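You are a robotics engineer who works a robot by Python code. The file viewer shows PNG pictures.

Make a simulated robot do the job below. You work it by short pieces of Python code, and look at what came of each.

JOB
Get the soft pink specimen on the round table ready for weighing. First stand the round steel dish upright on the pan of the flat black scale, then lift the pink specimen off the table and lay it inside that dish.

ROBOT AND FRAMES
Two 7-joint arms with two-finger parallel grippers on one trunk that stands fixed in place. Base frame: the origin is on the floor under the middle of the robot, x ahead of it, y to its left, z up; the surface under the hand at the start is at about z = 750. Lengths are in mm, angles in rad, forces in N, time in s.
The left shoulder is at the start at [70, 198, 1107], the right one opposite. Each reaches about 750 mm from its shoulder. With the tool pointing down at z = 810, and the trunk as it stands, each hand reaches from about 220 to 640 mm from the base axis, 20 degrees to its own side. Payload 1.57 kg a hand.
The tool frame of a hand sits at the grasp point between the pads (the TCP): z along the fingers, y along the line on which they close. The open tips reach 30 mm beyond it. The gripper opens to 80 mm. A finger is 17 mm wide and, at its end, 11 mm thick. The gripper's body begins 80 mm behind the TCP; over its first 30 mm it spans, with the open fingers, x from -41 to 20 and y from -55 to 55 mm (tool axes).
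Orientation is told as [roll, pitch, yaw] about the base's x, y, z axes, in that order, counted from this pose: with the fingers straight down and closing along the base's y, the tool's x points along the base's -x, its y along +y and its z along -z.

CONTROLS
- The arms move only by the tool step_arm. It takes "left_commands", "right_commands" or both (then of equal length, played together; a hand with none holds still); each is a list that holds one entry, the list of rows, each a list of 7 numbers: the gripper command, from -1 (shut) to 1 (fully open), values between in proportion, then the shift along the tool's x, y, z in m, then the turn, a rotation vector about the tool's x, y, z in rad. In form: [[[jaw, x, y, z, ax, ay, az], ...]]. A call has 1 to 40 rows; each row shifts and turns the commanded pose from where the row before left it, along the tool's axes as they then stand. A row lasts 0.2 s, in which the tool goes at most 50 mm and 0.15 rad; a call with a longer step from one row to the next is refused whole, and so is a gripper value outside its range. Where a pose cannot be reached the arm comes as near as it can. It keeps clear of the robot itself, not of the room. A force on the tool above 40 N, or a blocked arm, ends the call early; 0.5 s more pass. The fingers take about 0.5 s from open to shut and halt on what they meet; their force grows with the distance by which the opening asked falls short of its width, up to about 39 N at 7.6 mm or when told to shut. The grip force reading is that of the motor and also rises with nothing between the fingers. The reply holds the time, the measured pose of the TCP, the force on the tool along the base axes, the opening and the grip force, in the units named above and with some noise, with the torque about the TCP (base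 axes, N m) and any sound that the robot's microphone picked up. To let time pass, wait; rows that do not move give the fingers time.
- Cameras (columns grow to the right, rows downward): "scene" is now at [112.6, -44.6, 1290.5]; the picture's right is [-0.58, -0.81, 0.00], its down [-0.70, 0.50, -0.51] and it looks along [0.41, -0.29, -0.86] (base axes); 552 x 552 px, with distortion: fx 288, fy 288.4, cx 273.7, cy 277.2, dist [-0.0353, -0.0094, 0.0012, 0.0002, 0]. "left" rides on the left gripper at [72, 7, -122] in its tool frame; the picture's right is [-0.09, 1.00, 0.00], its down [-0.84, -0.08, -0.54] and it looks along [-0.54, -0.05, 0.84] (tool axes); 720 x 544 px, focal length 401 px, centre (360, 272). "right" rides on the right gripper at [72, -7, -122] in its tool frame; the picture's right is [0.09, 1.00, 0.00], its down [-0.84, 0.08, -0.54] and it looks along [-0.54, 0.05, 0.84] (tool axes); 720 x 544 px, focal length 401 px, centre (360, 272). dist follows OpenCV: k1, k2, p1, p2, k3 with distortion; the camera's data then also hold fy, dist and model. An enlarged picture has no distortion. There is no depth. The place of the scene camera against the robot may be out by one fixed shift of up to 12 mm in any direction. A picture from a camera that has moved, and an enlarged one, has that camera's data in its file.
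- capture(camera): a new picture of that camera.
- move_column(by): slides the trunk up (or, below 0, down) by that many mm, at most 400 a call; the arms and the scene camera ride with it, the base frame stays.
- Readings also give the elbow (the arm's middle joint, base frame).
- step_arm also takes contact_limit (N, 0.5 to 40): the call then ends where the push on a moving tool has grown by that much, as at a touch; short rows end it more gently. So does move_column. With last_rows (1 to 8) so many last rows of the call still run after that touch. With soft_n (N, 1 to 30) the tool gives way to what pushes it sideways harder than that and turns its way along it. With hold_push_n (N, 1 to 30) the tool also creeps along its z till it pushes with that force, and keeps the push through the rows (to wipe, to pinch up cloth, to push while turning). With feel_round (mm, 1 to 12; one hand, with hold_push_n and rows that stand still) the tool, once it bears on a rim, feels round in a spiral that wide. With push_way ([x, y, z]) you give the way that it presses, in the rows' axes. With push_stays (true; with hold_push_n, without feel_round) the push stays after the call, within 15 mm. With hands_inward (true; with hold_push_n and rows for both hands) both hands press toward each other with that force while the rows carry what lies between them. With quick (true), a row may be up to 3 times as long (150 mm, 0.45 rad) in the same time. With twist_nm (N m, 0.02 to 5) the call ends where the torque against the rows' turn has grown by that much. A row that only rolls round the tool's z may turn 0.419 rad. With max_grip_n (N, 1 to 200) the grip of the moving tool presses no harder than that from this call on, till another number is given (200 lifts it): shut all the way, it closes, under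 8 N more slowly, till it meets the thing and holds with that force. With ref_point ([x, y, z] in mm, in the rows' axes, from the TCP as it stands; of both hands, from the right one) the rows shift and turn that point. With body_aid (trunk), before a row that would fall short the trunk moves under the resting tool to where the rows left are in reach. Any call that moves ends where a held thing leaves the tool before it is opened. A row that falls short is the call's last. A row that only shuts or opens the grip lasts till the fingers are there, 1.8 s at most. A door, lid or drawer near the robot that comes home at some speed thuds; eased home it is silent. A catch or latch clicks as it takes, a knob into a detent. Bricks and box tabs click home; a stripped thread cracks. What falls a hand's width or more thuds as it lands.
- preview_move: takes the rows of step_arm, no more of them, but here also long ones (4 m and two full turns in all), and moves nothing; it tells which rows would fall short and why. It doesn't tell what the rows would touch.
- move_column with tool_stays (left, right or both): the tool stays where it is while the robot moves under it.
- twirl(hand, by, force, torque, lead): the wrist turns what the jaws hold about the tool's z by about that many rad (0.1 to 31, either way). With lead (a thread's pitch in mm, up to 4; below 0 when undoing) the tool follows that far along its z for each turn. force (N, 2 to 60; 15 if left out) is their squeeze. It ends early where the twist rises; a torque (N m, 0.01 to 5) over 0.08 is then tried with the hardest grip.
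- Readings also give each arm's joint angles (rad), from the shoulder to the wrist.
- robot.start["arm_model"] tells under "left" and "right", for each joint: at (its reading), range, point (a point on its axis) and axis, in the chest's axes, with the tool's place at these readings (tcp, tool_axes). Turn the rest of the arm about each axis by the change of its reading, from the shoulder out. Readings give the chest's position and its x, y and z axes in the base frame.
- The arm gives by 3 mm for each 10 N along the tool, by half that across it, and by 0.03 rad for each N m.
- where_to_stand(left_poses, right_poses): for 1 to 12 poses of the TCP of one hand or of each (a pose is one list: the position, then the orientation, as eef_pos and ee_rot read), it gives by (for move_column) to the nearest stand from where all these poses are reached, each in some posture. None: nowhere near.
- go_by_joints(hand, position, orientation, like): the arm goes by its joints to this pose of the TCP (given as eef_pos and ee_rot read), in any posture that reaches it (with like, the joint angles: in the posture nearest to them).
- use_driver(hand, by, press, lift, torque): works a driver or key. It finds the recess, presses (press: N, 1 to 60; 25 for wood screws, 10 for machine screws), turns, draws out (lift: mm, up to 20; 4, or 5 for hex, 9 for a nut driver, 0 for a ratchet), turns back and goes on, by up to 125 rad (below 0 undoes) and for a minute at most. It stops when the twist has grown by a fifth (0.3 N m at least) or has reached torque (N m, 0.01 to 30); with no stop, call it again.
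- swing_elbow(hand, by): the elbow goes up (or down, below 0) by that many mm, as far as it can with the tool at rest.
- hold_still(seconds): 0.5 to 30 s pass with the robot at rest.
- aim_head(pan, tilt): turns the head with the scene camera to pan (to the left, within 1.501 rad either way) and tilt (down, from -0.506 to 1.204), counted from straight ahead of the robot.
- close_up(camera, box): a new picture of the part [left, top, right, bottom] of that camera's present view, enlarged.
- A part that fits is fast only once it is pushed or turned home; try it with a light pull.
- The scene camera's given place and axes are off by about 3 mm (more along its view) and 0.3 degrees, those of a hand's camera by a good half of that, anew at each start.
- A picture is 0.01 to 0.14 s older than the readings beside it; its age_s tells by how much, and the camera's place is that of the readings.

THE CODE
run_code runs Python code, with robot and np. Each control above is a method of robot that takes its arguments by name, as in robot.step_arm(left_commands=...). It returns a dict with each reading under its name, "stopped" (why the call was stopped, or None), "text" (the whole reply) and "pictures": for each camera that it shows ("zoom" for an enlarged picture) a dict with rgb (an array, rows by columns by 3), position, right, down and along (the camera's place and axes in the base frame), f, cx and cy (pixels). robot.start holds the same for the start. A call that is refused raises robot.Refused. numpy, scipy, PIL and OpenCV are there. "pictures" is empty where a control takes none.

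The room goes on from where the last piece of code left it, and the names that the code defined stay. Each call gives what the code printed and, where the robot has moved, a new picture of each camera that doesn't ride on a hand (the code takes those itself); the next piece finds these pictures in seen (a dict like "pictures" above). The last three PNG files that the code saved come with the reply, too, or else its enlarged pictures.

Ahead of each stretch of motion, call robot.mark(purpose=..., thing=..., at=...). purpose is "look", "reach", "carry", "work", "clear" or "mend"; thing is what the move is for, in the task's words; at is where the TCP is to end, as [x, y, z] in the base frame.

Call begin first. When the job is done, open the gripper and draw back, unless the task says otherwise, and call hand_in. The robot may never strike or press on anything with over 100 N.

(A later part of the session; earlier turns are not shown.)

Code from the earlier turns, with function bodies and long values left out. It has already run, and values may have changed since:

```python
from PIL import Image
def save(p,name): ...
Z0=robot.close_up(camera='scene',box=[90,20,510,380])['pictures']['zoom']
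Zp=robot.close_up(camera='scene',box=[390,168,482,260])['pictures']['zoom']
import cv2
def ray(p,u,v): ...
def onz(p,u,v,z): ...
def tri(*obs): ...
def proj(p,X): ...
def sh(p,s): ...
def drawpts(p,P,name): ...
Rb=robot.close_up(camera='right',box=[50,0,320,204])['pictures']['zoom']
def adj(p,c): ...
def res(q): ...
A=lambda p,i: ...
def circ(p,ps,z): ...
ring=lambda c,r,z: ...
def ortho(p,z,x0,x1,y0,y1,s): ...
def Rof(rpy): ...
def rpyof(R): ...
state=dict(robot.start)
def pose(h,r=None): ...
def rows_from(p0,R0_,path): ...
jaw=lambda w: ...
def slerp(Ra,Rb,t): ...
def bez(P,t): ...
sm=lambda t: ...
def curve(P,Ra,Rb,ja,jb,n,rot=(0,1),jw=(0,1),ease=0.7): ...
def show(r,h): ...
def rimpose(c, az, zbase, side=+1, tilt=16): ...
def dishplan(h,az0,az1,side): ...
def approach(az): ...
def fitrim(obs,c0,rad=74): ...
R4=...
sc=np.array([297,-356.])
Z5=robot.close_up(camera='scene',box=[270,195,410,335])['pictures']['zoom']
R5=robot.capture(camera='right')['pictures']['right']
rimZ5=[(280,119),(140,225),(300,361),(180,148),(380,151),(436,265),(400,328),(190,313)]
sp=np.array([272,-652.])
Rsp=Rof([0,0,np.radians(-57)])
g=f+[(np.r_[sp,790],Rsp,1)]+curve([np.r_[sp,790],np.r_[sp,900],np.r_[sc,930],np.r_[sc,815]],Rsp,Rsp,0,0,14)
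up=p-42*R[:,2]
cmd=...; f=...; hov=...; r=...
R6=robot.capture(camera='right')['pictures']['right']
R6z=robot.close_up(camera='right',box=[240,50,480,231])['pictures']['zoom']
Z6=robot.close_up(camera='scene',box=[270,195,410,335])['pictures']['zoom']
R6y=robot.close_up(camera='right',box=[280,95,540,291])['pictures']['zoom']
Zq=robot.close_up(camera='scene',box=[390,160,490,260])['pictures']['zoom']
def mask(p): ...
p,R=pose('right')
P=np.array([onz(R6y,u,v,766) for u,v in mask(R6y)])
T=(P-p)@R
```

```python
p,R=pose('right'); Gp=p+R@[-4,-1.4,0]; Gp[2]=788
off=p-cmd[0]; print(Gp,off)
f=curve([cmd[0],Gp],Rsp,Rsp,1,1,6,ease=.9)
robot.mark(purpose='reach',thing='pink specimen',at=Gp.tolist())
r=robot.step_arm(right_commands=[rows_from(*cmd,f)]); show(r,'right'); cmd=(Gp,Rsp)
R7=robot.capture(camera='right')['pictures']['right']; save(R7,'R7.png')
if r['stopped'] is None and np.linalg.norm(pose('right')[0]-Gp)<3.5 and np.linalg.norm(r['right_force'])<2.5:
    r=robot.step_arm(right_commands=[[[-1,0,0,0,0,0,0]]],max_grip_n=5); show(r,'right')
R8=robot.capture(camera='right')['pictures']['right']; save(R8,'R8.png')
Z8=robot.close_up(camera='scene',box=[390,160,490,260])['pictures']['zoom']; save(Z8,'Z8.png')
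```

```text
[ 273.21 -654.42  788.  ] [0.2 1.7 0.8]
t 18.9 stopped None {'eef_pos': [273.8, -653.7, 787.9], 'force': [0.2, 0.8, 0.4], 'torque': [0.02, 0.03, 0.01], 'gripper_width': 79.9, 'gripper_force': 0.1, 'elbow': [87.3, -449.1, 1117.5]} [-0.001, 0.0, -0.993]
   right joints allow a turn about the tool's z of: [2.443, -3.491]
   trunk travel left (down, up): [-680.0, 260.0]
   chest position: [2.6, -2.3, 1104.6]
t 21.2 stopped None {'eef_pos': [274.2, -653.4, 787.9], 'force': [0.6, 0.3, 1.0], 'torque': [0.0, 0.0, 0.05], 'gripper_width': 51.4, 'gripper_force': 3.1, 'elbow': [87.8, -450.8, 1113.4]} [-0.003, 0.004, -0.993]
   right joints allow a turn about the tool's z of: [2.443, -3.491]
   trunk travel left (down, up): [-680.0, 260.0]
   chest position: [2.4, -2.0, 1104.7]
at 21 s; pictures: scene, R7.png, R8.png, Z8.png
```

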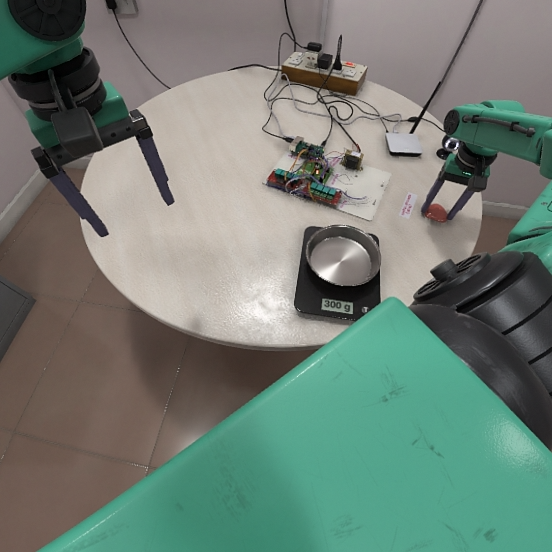

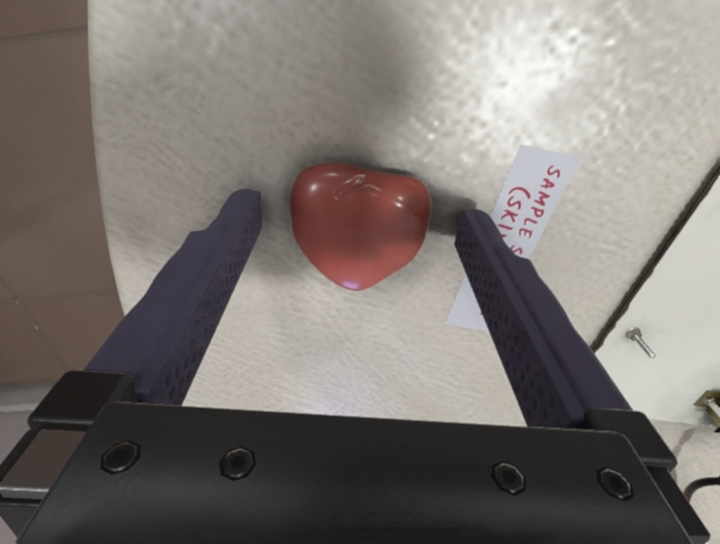

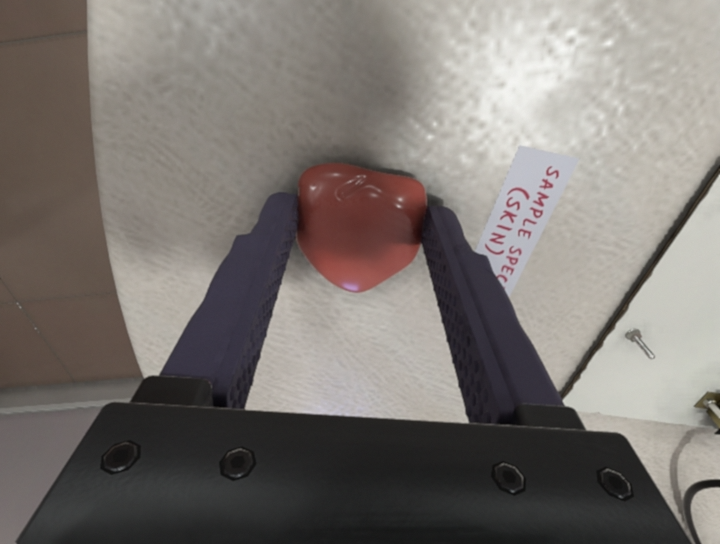

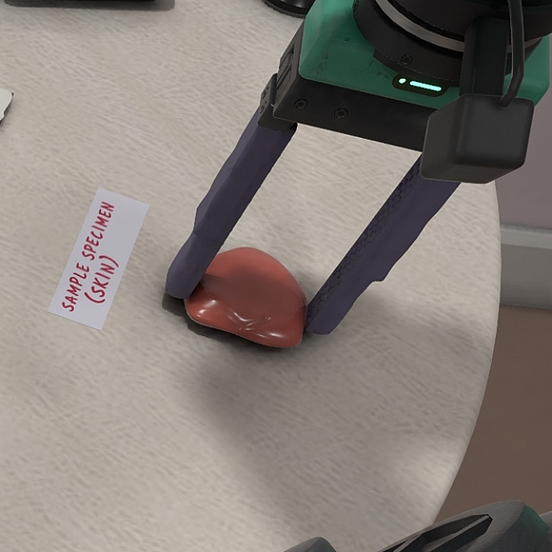

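```python
T=np.array([297,-355.5,826.])
f=curve([Gp,Gp+[0,0,85],Gp+[0,20,115],T+[0,-15,85],T+[0,0,70],T],Rsp,Rsp,-1,-1,20,ease=.95)
rows=rows_from(*cmd,f); print(np.array([x[0] for x in f]))
pv=robot.preview_move(right_commands=[rows])['text']; print(pv)
cl=min(q[2]-33-811 for q,_,_ in f if 30<np.linalg.norm(q[:2]-T[:2])<125); print('clearance',cl)
if pv.startswith('every') and cl>18:
    robot.mark(purpose='carry',thing='pink specimen',at=[297,-355.5,815])
    r=robot.step_arm(right_commands=[rows]); show(r,'right'); cmd=(T,Rsp); print(r['right_joint angles'])
R9=robot.capture(camera='right')['pictures']['right']; save(R9,'R9.png')
Z9=robot.close_up(camera='scene',box=[270,195,410,335])['pictures']['zoom']; save(Z9,'Z9.png')
```

```text
[[ 273.21 -654.4   791.74]
 [ 273.22 -654.16  800.59]
 [ 273.28 -652.94  813.93]
 [ 273.53 -648.71  830.74]
 [ 274.26 -638.25  848.56]
 [ 275.61 -620.39  863.82]
 [ 277.43 -597.27  875.23]
 [ 279.54 -571.03  883.44]
 [ 281.84 -542.98  889.16]
 [ 284.23 -514.01  892.84]
 [ 286.64 -484.87  894.68]
 [ 289.01 -456.25  894.69]
 [ 291.27 -428.82  892.7 ]
 [ 293.35 -403.43  888.2 ]
 [ 295.12 -381.33  880.19]
 [ 296.35 -365.23  867.37]
 [ 296.87 -357.8   851.82]
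 [ 296.99 -355.84  838.59]
 [ 297.   -355.52  829.74]
 [ 297.   -355.5   826.  ]]
every row is in reach
clearance 44.202068097536085
t 23.5 stopped stopped in row 4 (right hand): the held thing left the tool; the commanded pose is now the measured one {'eef_pos': [273.3, -650.2, 818.1], 'force': [0.3, -0.2, -0.6], 'torque': [0.02, 0.0, 0.02], 'gripper_width': 17.1, 'gripper_force': 0.1, 'elbow': [81.3, -448.4, 1135.1]} [-0.003, 0.002, -0.993]
   right joints allow a turn about the tool's z of: [2.443, -3.491]
   trunk travel left (down, up): [-680.0, 260.0]
   chest position: [2.6, -2.3, 1104.6]
   stopped in row 4 (right hand): the held thing left the tool; the commanded pose is now the measured one
[0.288, 1.754, -0.812, 1.241, 1.932, -1.155, 0.487]
at 24 s; pictures: scene, R9.png, Z9.png
```

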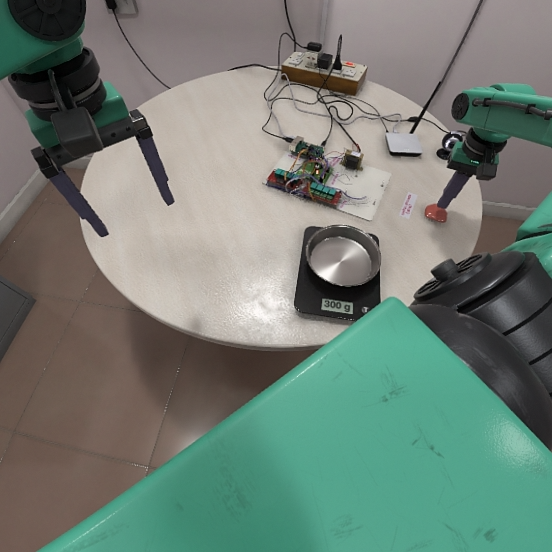

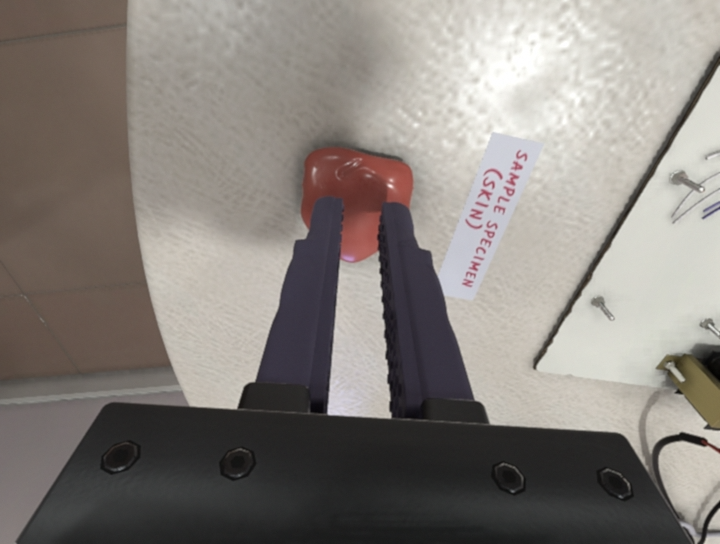

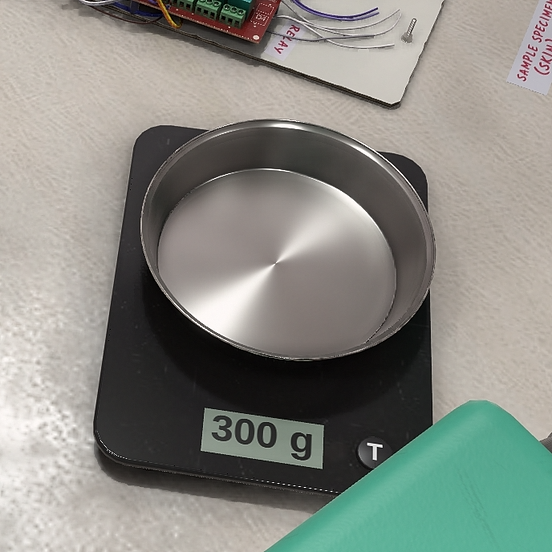

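```python
Z10=robot.close_up(camera='scene',box=[390,160,490,260])['pictures']['zoom']
R10=robot.close_up(camera='right',box=[260,125,470,284])['pictures']['zoom']; save(R10,'R10.png')
print(robot.capture(camera='right').keys())
def up2(p,box,s=3):
    return cv2.resize(p['rgb'].astype(np.uint8)[box[1]:box[3],box[0]:box[2]],None,fx=s,fy=s,interpolation=cv2.INTER_CUBIC)
Image.fromarray(np.hstack([up2(Z8,(140,190,380,390)),up2(Z10,(140,190,380,390))])).save('a.png')
Image.fromarray(np.hstack([up2(R7,(240,130,480,320)),up2(R8,(240,130,480,320))])).save('b.png')
# finger tips in the tool frame, from the hand picture at 80 mm opening
pp=np.array([273.8,-653.7,787.9]); RR=Rof([-0.001,0,-0.993])
for (u,v,y) in ((260,191,-40),(261,226,-40),(464,210,40),(456,243,40)):
    o,d=ray(R7,u,v); o=RR.T@(o-pp); d=RR.T@d; print(o+d*(y-o[1])/d[1])
```

```text
dict_keys(['stopped', 'text', 'taken', 'pictures'])
[  9.93 -40.    26.75]
[ -4.78 -40.    25.8 ]
[10.81 40.   23.56]
[-3.71 40.   23.1 ]
at 24 s; pictures: R10.png, a.png, b.png
```

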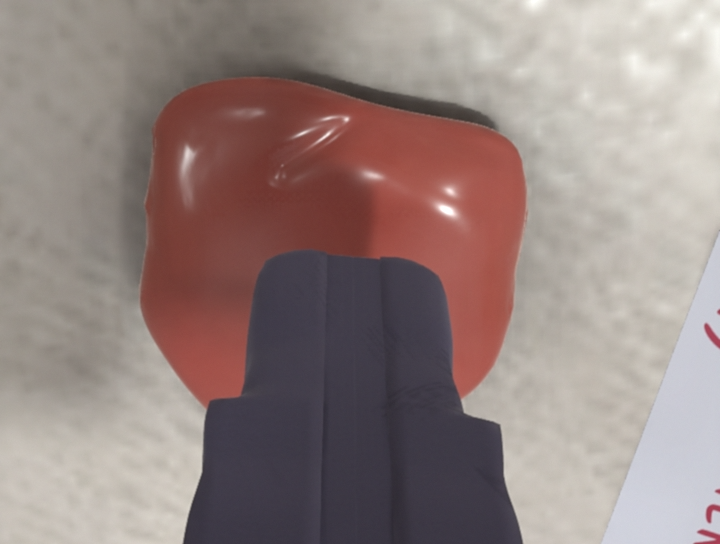

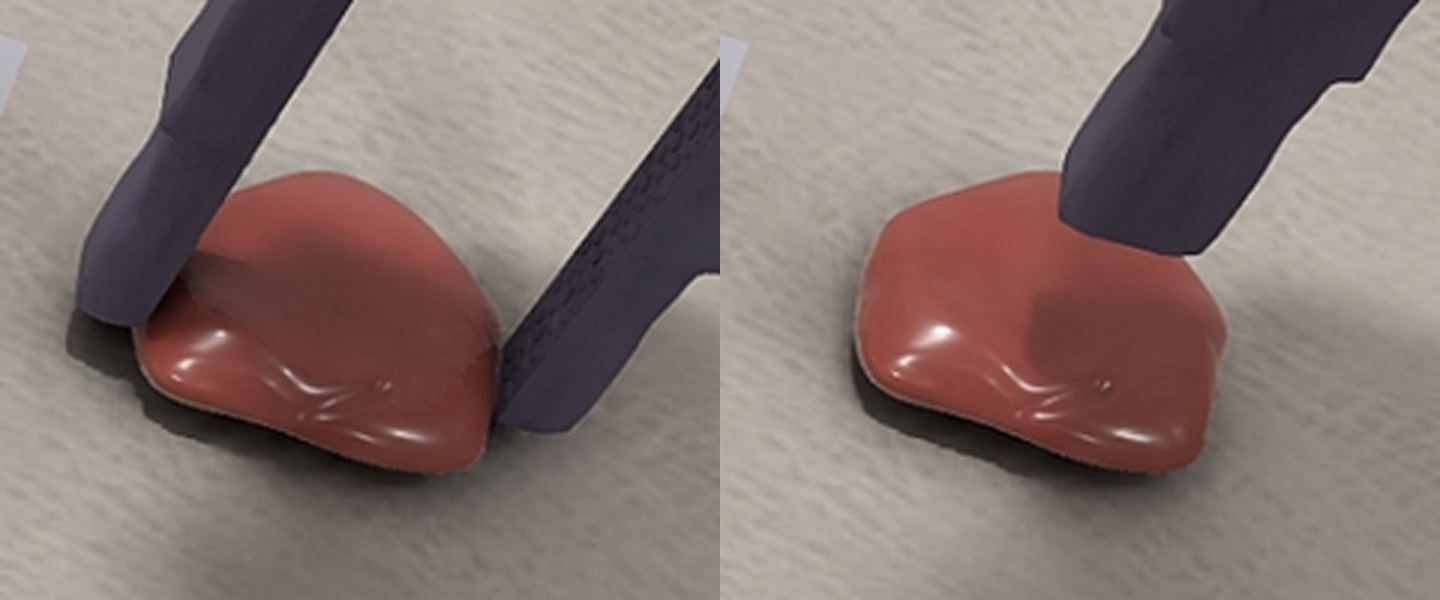

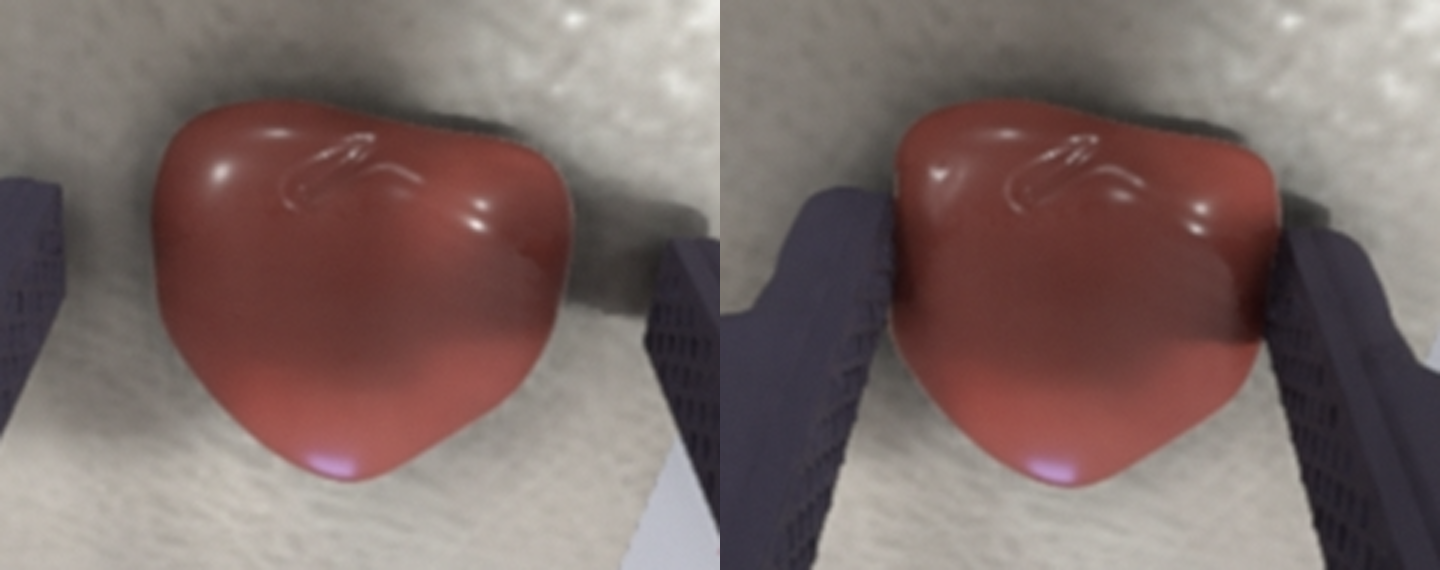

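```python
Z8a=A(Z8,0)
print('tips',tri((Z8a,185,298.7),(R8,429.3,206.7)),tri((Z8a,306.7,330),(R8,297.7,195.7)))
print('label',tri((Z8a,48,311),(R8,577,155)),tri((Z8a,101,329),(R8,519,146)))
print('label',tri((R4,133,359),(R8,577,155),(R6,521,126)),tri((R4,91,345),(R8,519,146),(R6,477,118)))
p,R=pose('right')
for n_,pic in (('hand',R10),('scene',A(Z10,0)),('before',R7)):
    P=np.array([onz(pic,u,v,763) for u,v in mask(pic)]); Tt=(P-p)@R
    print(n_,Tt.min(0)[:2],Tt.max(0)[:2])
    print([(x,Tt[abs(Tt[:,0]-x)<.7][:,1].min().round(1).item(),Tt[abs(Tt[:,0]-x)<.7][:,1].max().round(1).item()) for x in range(-15,16,5)])
Image.fromarray(np.hstack([ortho(q,763,230,330,-705,-605,5) for q in (R7,R10,A(Z10,0))])).save('c.png')
```

```text
tips (array([ 290.19, -630.77,  764.51]), [np.float64(0.1756087849157645), np.float64(0.1756087849157576)]) (array([ 245.78, -658.39,  766.66]), [np.float64(1.354910613032579), np.float64(1.3549106130325357)])
label (array([ 324.83, -581.67,  755.31]), [np.float64(0.6169967287383008), np.float64(0.6169967287382965)]) (array([ 303.4 , -593.34,  755.86]), [np.float64(0.10381881164513293), np.float64(0.10381881164511117)])
label (array([ 324.79, -581.45,  755.26]), [np.float64(0.7138849663146203), np.float64(0.5607100289876114), np.float64(0.17223223744091762)]) (array([ 303.65, -593.16,  754.57]), [np.float64(0.6625251154421896), np.float64(0.4508274209127552), np.float64(0.3429958154737154)])
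hand [-27.59 -26.92] [20.71 25.24]
[(-15, -26.4, 24.6), (-10, -26.9, 25.1), (-5, -26.3, 24.9), (0, -26.2, 24.8), (5, -26.0, 24.9), (10, -25.4, 24.2), (15, -24.9, 22.1)]
scene [-39.94 -28.5 ] [20.14 24.55]
[(-15, -28.3, 23.5), (-10, -28.1, 24.0), (-5, -27.7, 24.3), (0, -28.0, 24.2), (5, -27.6, 24.0), (10, -27.5, 23.0), (15, -26.1, 21.2)]
before [-35.31 -28.3 ] [20.67 24.99]
[(-15, -25.7, 23.1), (-10, -27.4, 24.7), (-5, -27.9, 24.5), (0, -27.9, 23.9), (5, -28.3, 24.7), (10, -27.9, 24.2), (15, -26.4, 22.1)]
at 24 s; pictures: c.png
```

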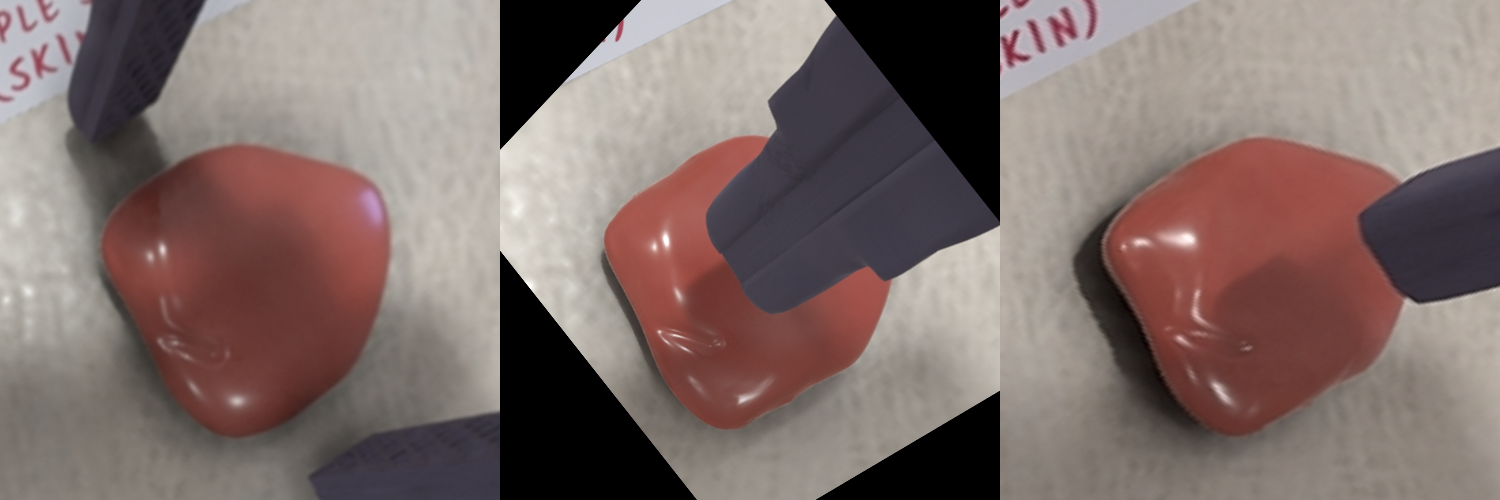

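```python
p,R=pose('right'); Gp=p+R@[-4.5,-1.0,0]; Gp[2]=789; print(Gp)
j=jaw(72)
robot.mark(purpose='mend',thing='pink specimen',at=[float(Gp[0]),float(Gp[1]),783])
f=[(p,R,j)]+curve([p,Gp],R,Rsp,j,j,3,ease=.6)
r=robot.step_arm(right_commands=[rows_from(p,R,f)]); show(r,'right'); cmd=(Gp,Rsp)
if r['stopped'] is None and np.linalg.norm(r['right_force'])<2.5:
    f=[(Gp-[0,0,1.5*i],Rsp,j) for i in range(1,10)]
    r=robot.step_arm(right_commands=[rows_from(*cmd,f)],contact_limit=2.5); show(r,'right')
R11=robot.capture(camera='right')['pictures']['right']; save(R11,'R11.png')
Z11=robot.close_up(camera='scene',box=[390,160,490,260])['pictures']['zoom']; save(Z11,'Z11.png')
```

```text
[ 274.92 -654.52  789.  ]
t 26.0 stopped None {'eef_pos': [275.2, -655.1, 788.4], 'force': [-0.6, 0.0, 0.3], 'torque': [0.03, 0.01, 0.03], 'gripper_width': 72.1, 'gripper_force': 0.0, 'elbow': [89.6, -449.7, 1113.0]} [0.001, 0.002, -0.996]
   right joints allow a turn about the tool's z of: [2.443, -3.491]
   trunk travel left (down, up): [-680.0, 260.0]
   chest position: [2.8, -2.5, 1104.6]
t 28.2 stopped stopped in row 9 (right hand): the force on the tool changed by as much as was asked; the commanded pose now lies on the row's line, as far along as the tool got {'eef_pos': [274.4, -655.7, 779.7], 'force': [0.6, 0.9, 1.7], 'torque': [0.01, 0.04, 0.01], 'gripper_width': 72.1, 'gripper_force': 0.0, 'elbow': [90.4, -448.0, 1107.0]} [0.0, 0.002, -0.996]
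   right joints allow a turn about the tool's z of: [2.443, -3.316]
   trunk travel left (down, up): [-680.0, 260.0]
   chest position: [2.7, -2.0, 1104.6]
   stopped in row 9 (right hand): the force on the tool changed by as much as was asked; the commanded pose now lies on the row's line, as far along as the tool got
at 28 s; pictures: scene, R11.png, Z11.png
```

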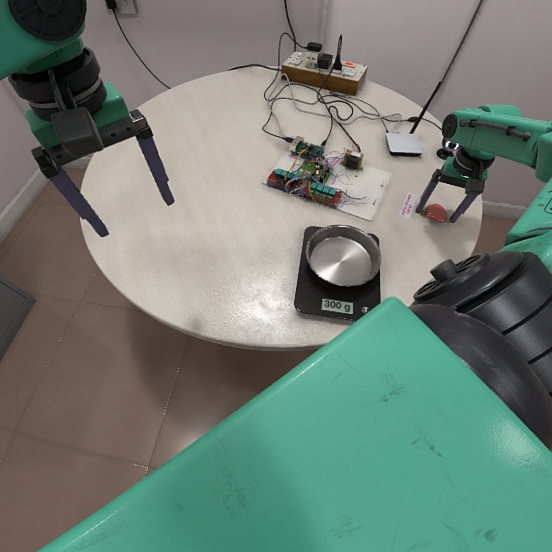

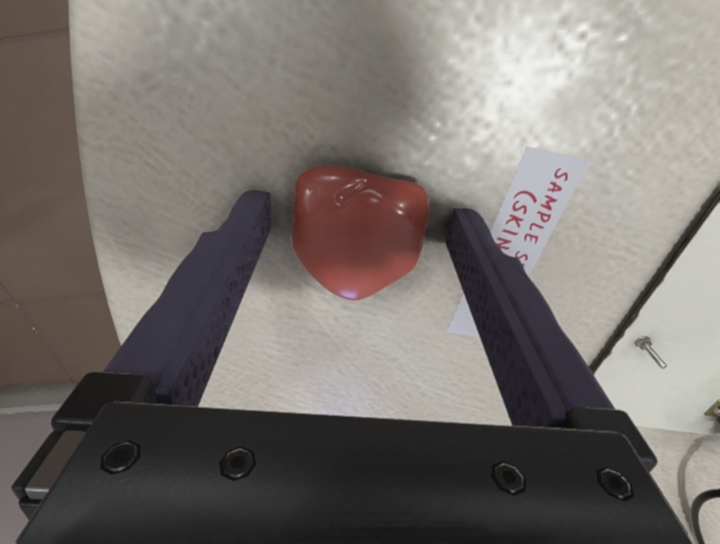

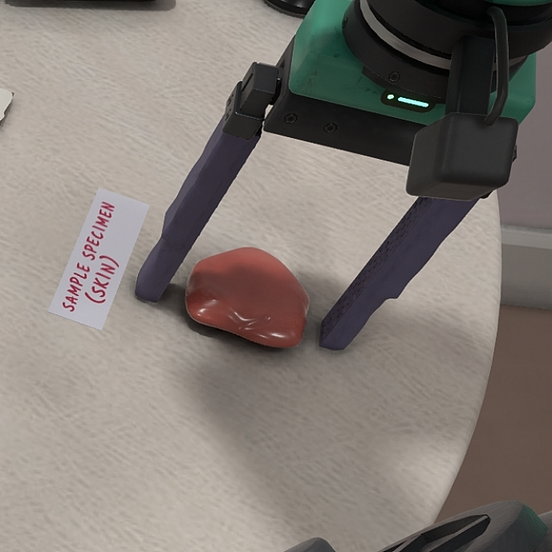

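```python
r=robot.step_arm(right_commands=[[[j,0,0,-0.001,0,0,0],[-1,0,0,0,0,0,0],[-1,0,0,0,0,0,0]]],max_grip_n=4.5); show(r,'right')
R12=robot.capture(camera='right')['pictures']['right']; save(R12,'R12.png')
Z12=robot.close_up(camera='scene',box=[390,160,490,260])['pictures']['zoom']; save(Z12,'Z12.png')
```

```text
t 30.6 stopped None {'eef_pos': [275.5, -655.3, 780.5], 'force': [-0.4, -0.6, 0.7], 'torque': [-0.04, 0.0, -0.02], 'gripper_width': 49.3, 'gripper_force': 3.0, 'elbow': [90.4, -448.0, 1107.0]} [0.0, 0.003, -0.996]
   right joints allow a turn about the tool's z of: [2.443, -3.316]
   trunk travel left (down, up): [-680.0, 260.0]
   chest position: [2.5, -2.2, 1104.6]
at 31 s; pictures: scene, R12.png, Z12.png
```

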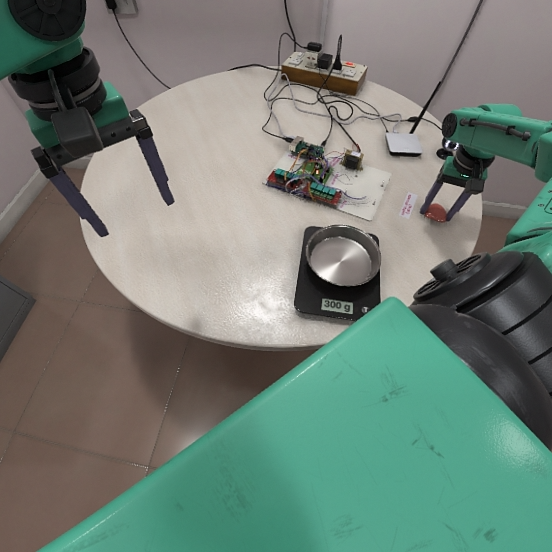

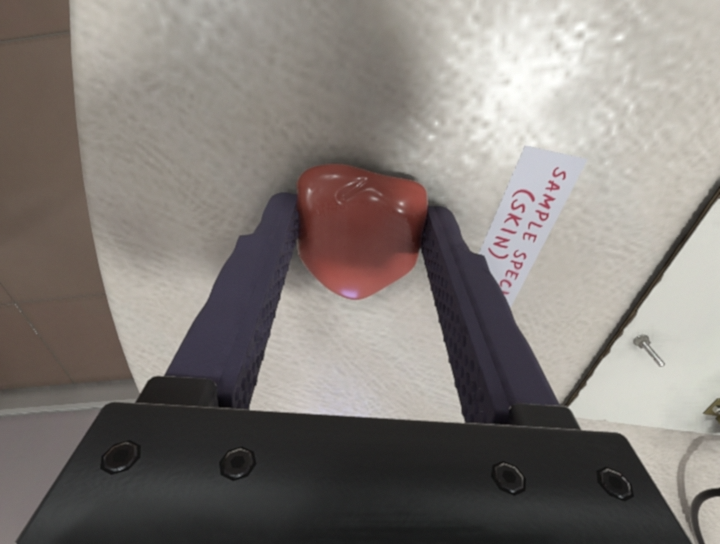

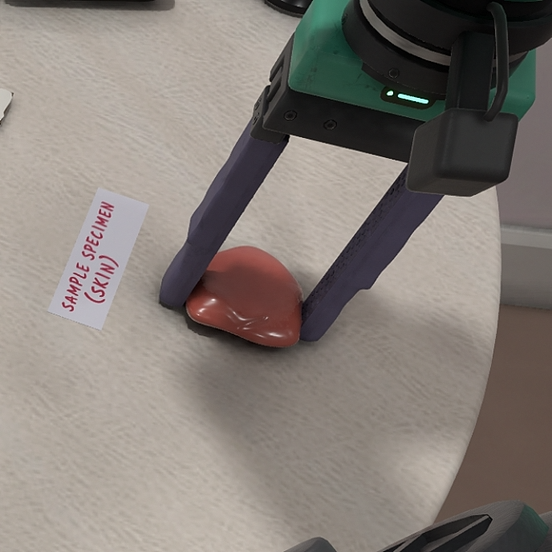

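```python
p,R=pose('right')
robot.mark(purpose='carry',thing='pink specimen',at=[297,-355.5,811])
f=[(p+[0,0,z],R,-1) for z in (3,10,20)]
r=robot.step_arm(right_commands=[rows_from(p,R,f)]); show(r,'right')
R13=robot.capture(camera='right')['pictures']['right']; save(R13,'R13.png')
Z13=robot.close_up(camera='scene',box=[390,160,490,260])['pictures']['zoom']; save(Z13,'Z13.png')
```

```text
t 31.8 stopped None {'eef_pos': [274.3, -654.7, 800.8], 'force': [-0.4, 0.0, 0.5], 'torque': [0.0, -0.01, -0.04], 'gripper_width': 44.8, 'gripper_force': 3.5, 'elbow': [85.0, -448.3, 1121.3]} [0.002, -0.003, -0.996]
   right joints allow a turn about the tool's z of: [2.443, -3.491]
   trunk travel left (down, up): [-680.0, 260.0]
   chest position: [2.6, -2.4, 1104.6]
at 32 s; pictures: scene, R13.png, Z13.png
```

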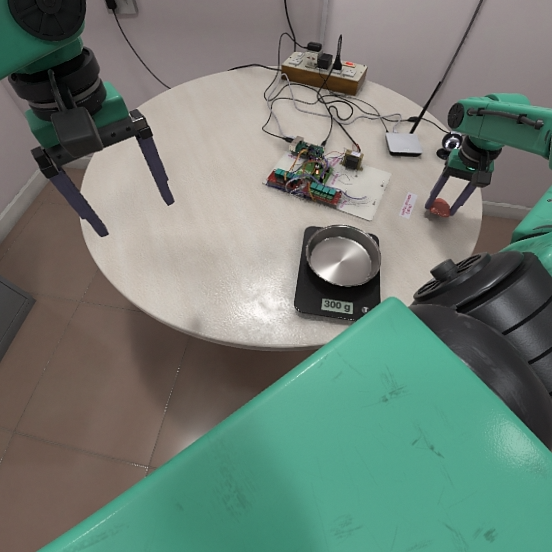

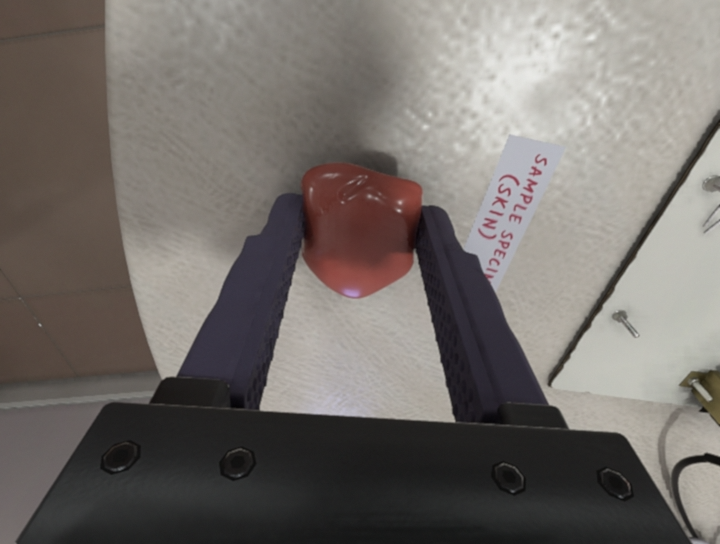

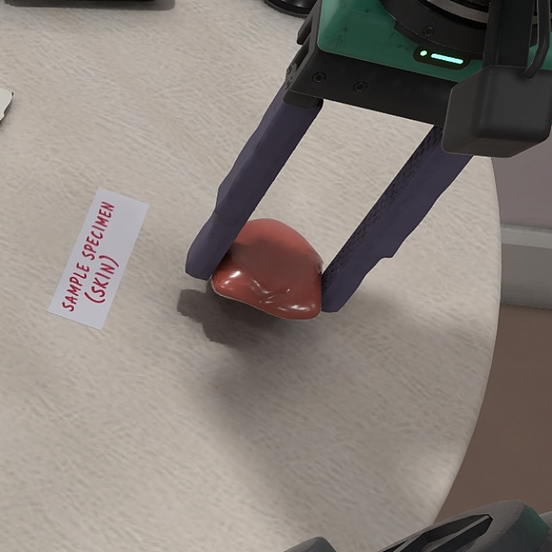

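```python
p,R=pose('right'); T=np.array([297,-355.5,816.])
f=curve([p,p+[0,10,45],p+[0,50,80],T+[0,-20,75],T+[0,0,60],T],R,Rsp,jaw(38),jaw(38),16,ease=.9)
rows=rows_from(p,R,f)
pv=robot.preview_move(right_commands=[rows])['text']; print(pv)
cl=min(q[2]-30-811 for q,_,_ in f if 30<np.linalg.norm(q[:2]-T[:2])<125); print('clearance',cl)
if pv.startswith('every') and cl>15:
    r=robot.step_arm(right_commands=[rows],max_grip_n=4); show(r,'right'); cmd=(T,Rsp); print(r['right_joint angles'])
R14=robot.capture(camera='right')['pictures']['right']; save(R14,'R14.png')
Z14=robot.close_up(camera='scene',box=[270,195,410,335])['pictures']['zoom']; save(Z14,'Z14.png')
```

```text
every row is in reach
clearance 30.080702196737775
t 35.2 stopped None {'eef_pos': [297.5, -355.4, 817.5], 'force': [0.3, 0.5, -0.2], 'torque': [0.03, 0.0, 0.01], 'gripper_width': 44.2, 'gripper_force': 2.7, 'elbow': [87.5, -415.3, 1230.5]} [0.0, 0.006, -0.997]
   right joints allow a turn about the tool's z of: [1.222, -4.538]
   trunk travel left (down, up): [-680.0, 260.0]
   chest position: [2.8, -1.6, 1104.7]
[0.063, 2.142, -0.639, 2.461, 1.559, -0.791, 1.681]
at 35 s; pictures: scene, R14.png, Z14.png
```

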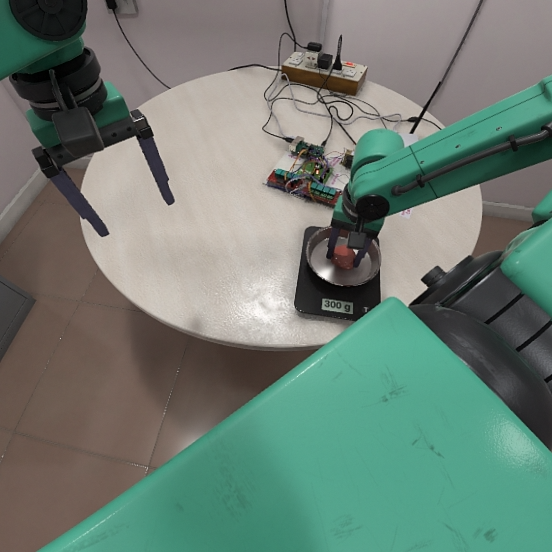

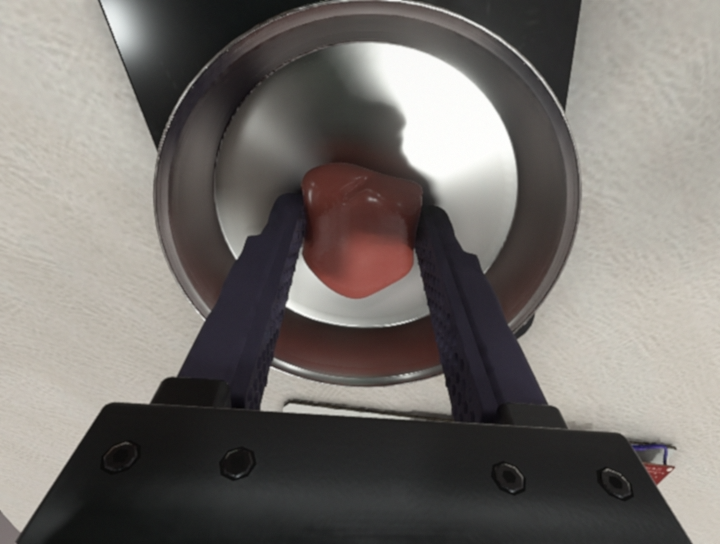

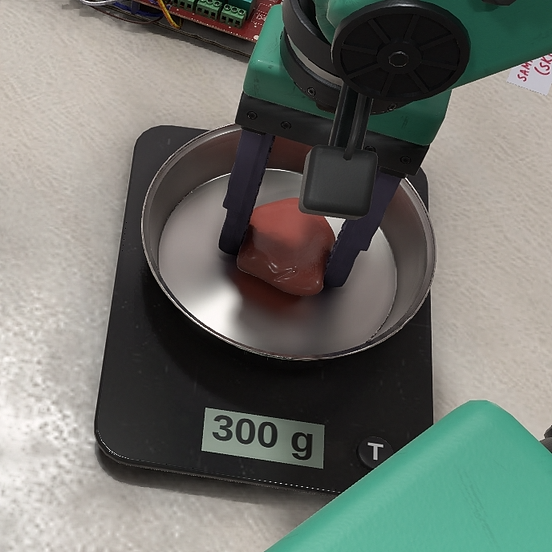

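```python
f=[(T-[0,0,1.5*i],Rsp,jaw(38)) for i in range(1,9)]
r=robot.step_arm(right_commands=[rows_from(*cmd,f)],contact_limit=2.0); show(r,'right')
R15=robot.capture(camera='right')['pictures']['right']; save(R15,'R15.png')
Z15=robot.close_up(camera='scene',box=[270,195,410,335])['pictures']['zoom']; save(Z15,'Z15.png')
```

```text
t 36.5 stopped stopped in row 4 (right hand): the force on the tool changed by as much as was asked; the commanded pose now lies on the row's line, as far along as the tool got {'eef_pos': [296.7, -356.6, 813.6], 'force': [-0.5, -0.1, 0.1], 'torque': [0.04, -0.02, 0.01], 'gripper_width': 44.2, 'gripper_force': 2.6, 'elbow': [86.8, -419.0, 1228.2]} [0.002, 0.004, -0.997]
   right joints allow a turn about the tool's z of: [1.222, -4.538]
   trunk travel left (down, up): [-680.0, 260.0]
   chest position: [2.6, -1.5, 1104.7]
   stopped in row 4 (right hand): the force on the tool changed by as much as was asked; the commanded pose now lies on the row's line, as far along as the tool got
at 37 s; pictures: scene, R15.png, Z15.png
```

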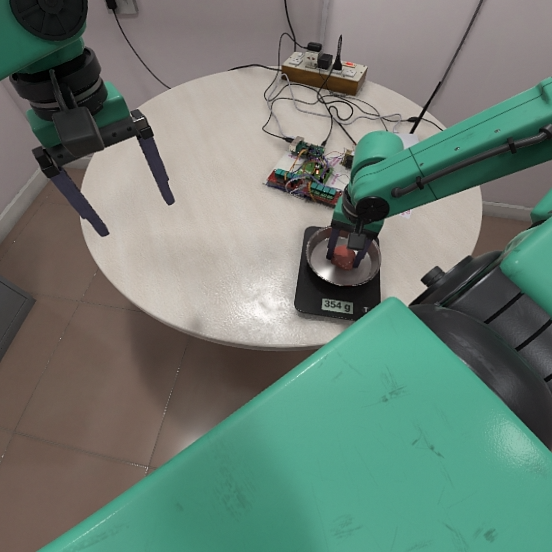

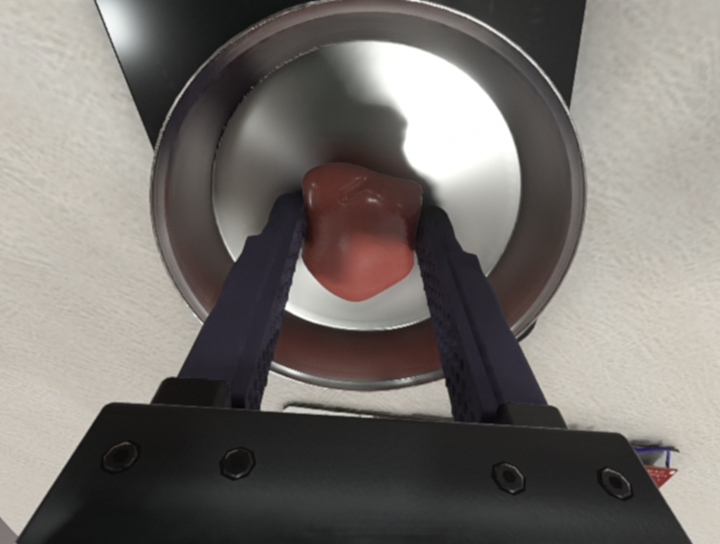

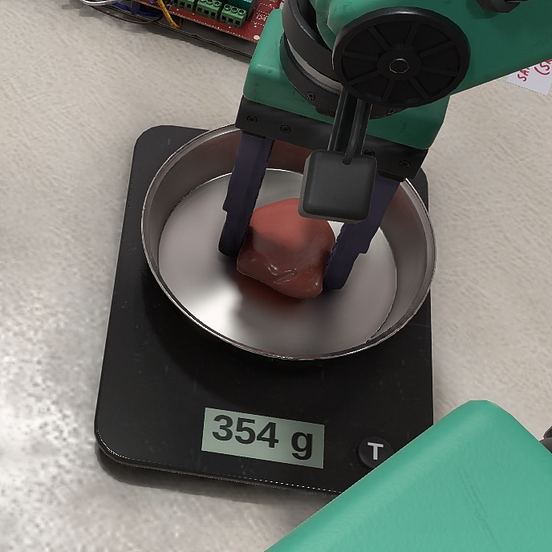

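```python
p,R=pose('right'); E=np.array([310,-440,950.]); j=jaw(72)
f=[(p,R,j)]+curve([p,p+[0,0,70],p+[0,0,110],E],R,R,j,1,9,jw=(.55,1),ease=.9)
rows=rows_from(p,R,f); pv=robot.preview_move(right_commands=[rows])['text']; print(pv); print(np.array([x[0] for x in f]))
if pv.startswith('every'):
    robot.mark(purpose='clear',thing='pink specimen',at=E.tolist())
    r=robot.step_arm(right_commands=[rows]); show(r,'right')
R16=robot.capture(camera='right')['pictures']['right']; save(R16,'R16.png')
Z16=robot.close_up(camera='scene',box=[270,195,410,335])['pictures']['zoom']; save(Z16,'Z16.png')
Z17=robot.close_up(camera='scene',box=[90,20,510,380])['pictures']['zoom']
Image.fromarray(np.hstack([Z0['rgb'],Z17['rgb']]).astype(np.uint8)).save('cmp.png')
```

```text
every row is in reach
[[ 296.7  -356.6   813.6 ]
 [ 296.7  -356.6   821.11]
 [ 296.72 -356.75  837.89]
 [ 296.92 -357.95  861.26]
 [ 297.73 -363.08  888.1 ]
 [ 299.88 -376.53  913.17]
 [ 303.14 -396.96  930.93]
 [ 306.41 -417.47  941.69]
 [ 308.88 -432.95  947.67]
 [ 310.   -440.    950.  ]]
t 39.4 stopped None {'eef_pos': [310.5, -439.0, 950.5], 'force': [0.2, -0.9, 0.6], 'torque': [0.01, -0.01, 0.02], 'gripper_width': 80.2, 'gripper_force': 0.1, 'elbow': [26.9, -398.8, 1254.4]} [0.001, 0.0, -0.993]
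   right joints allow a turn about the tool's z of: [2.094, -4.189]
   trunk travel left (down, up): [-680.0, 260.0]
   chest position: [2.5, -1.5, 1104.7]
at 39 s; pictures: scene, R16.png, Z16.png, cmp.png
```

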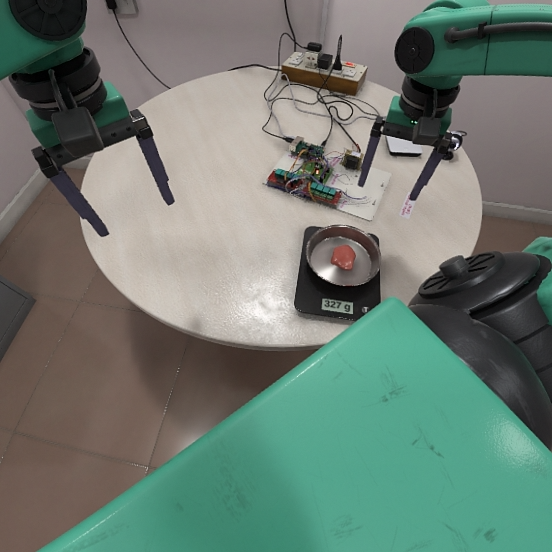

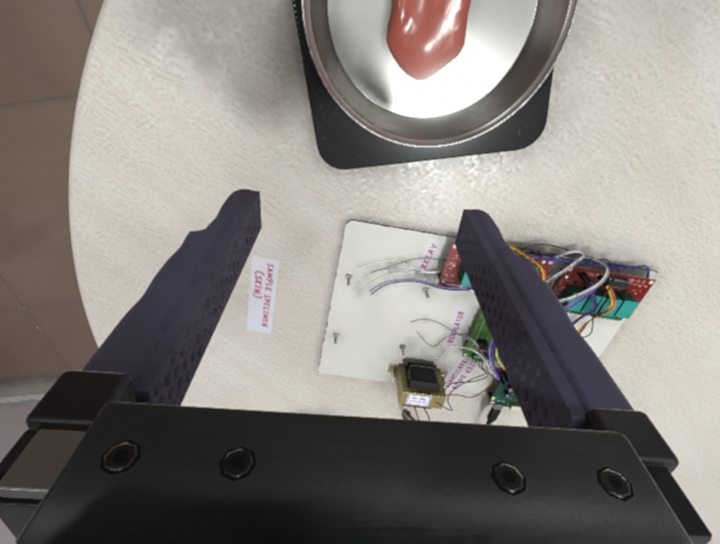

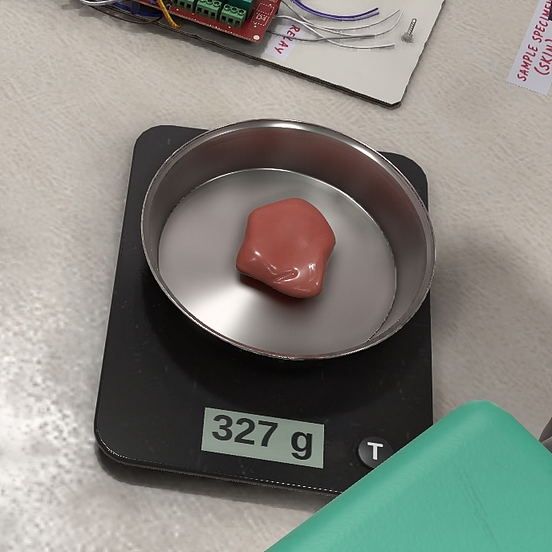

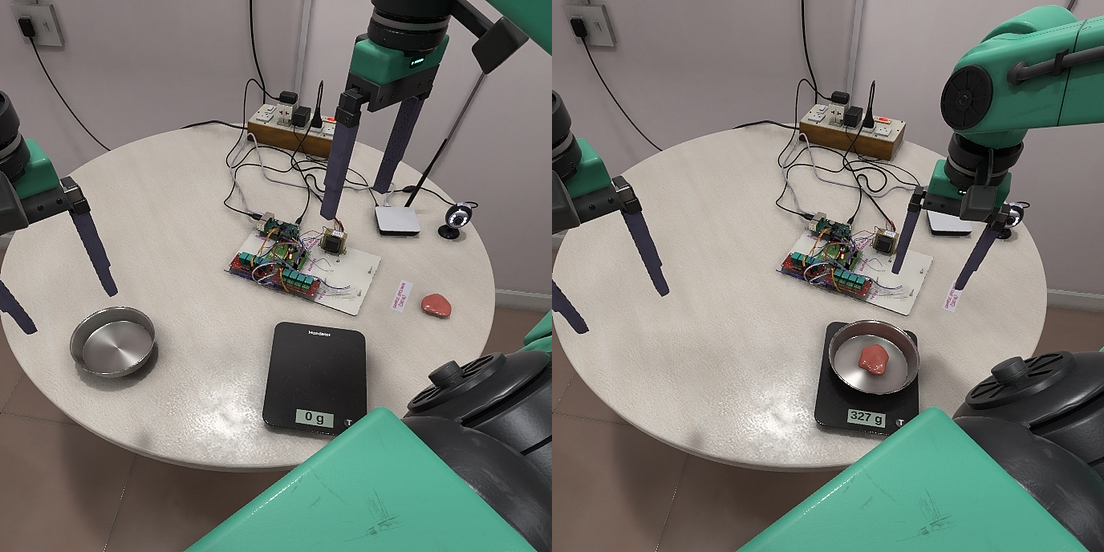

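Request:
hand_in()

```text
Handed in.
```

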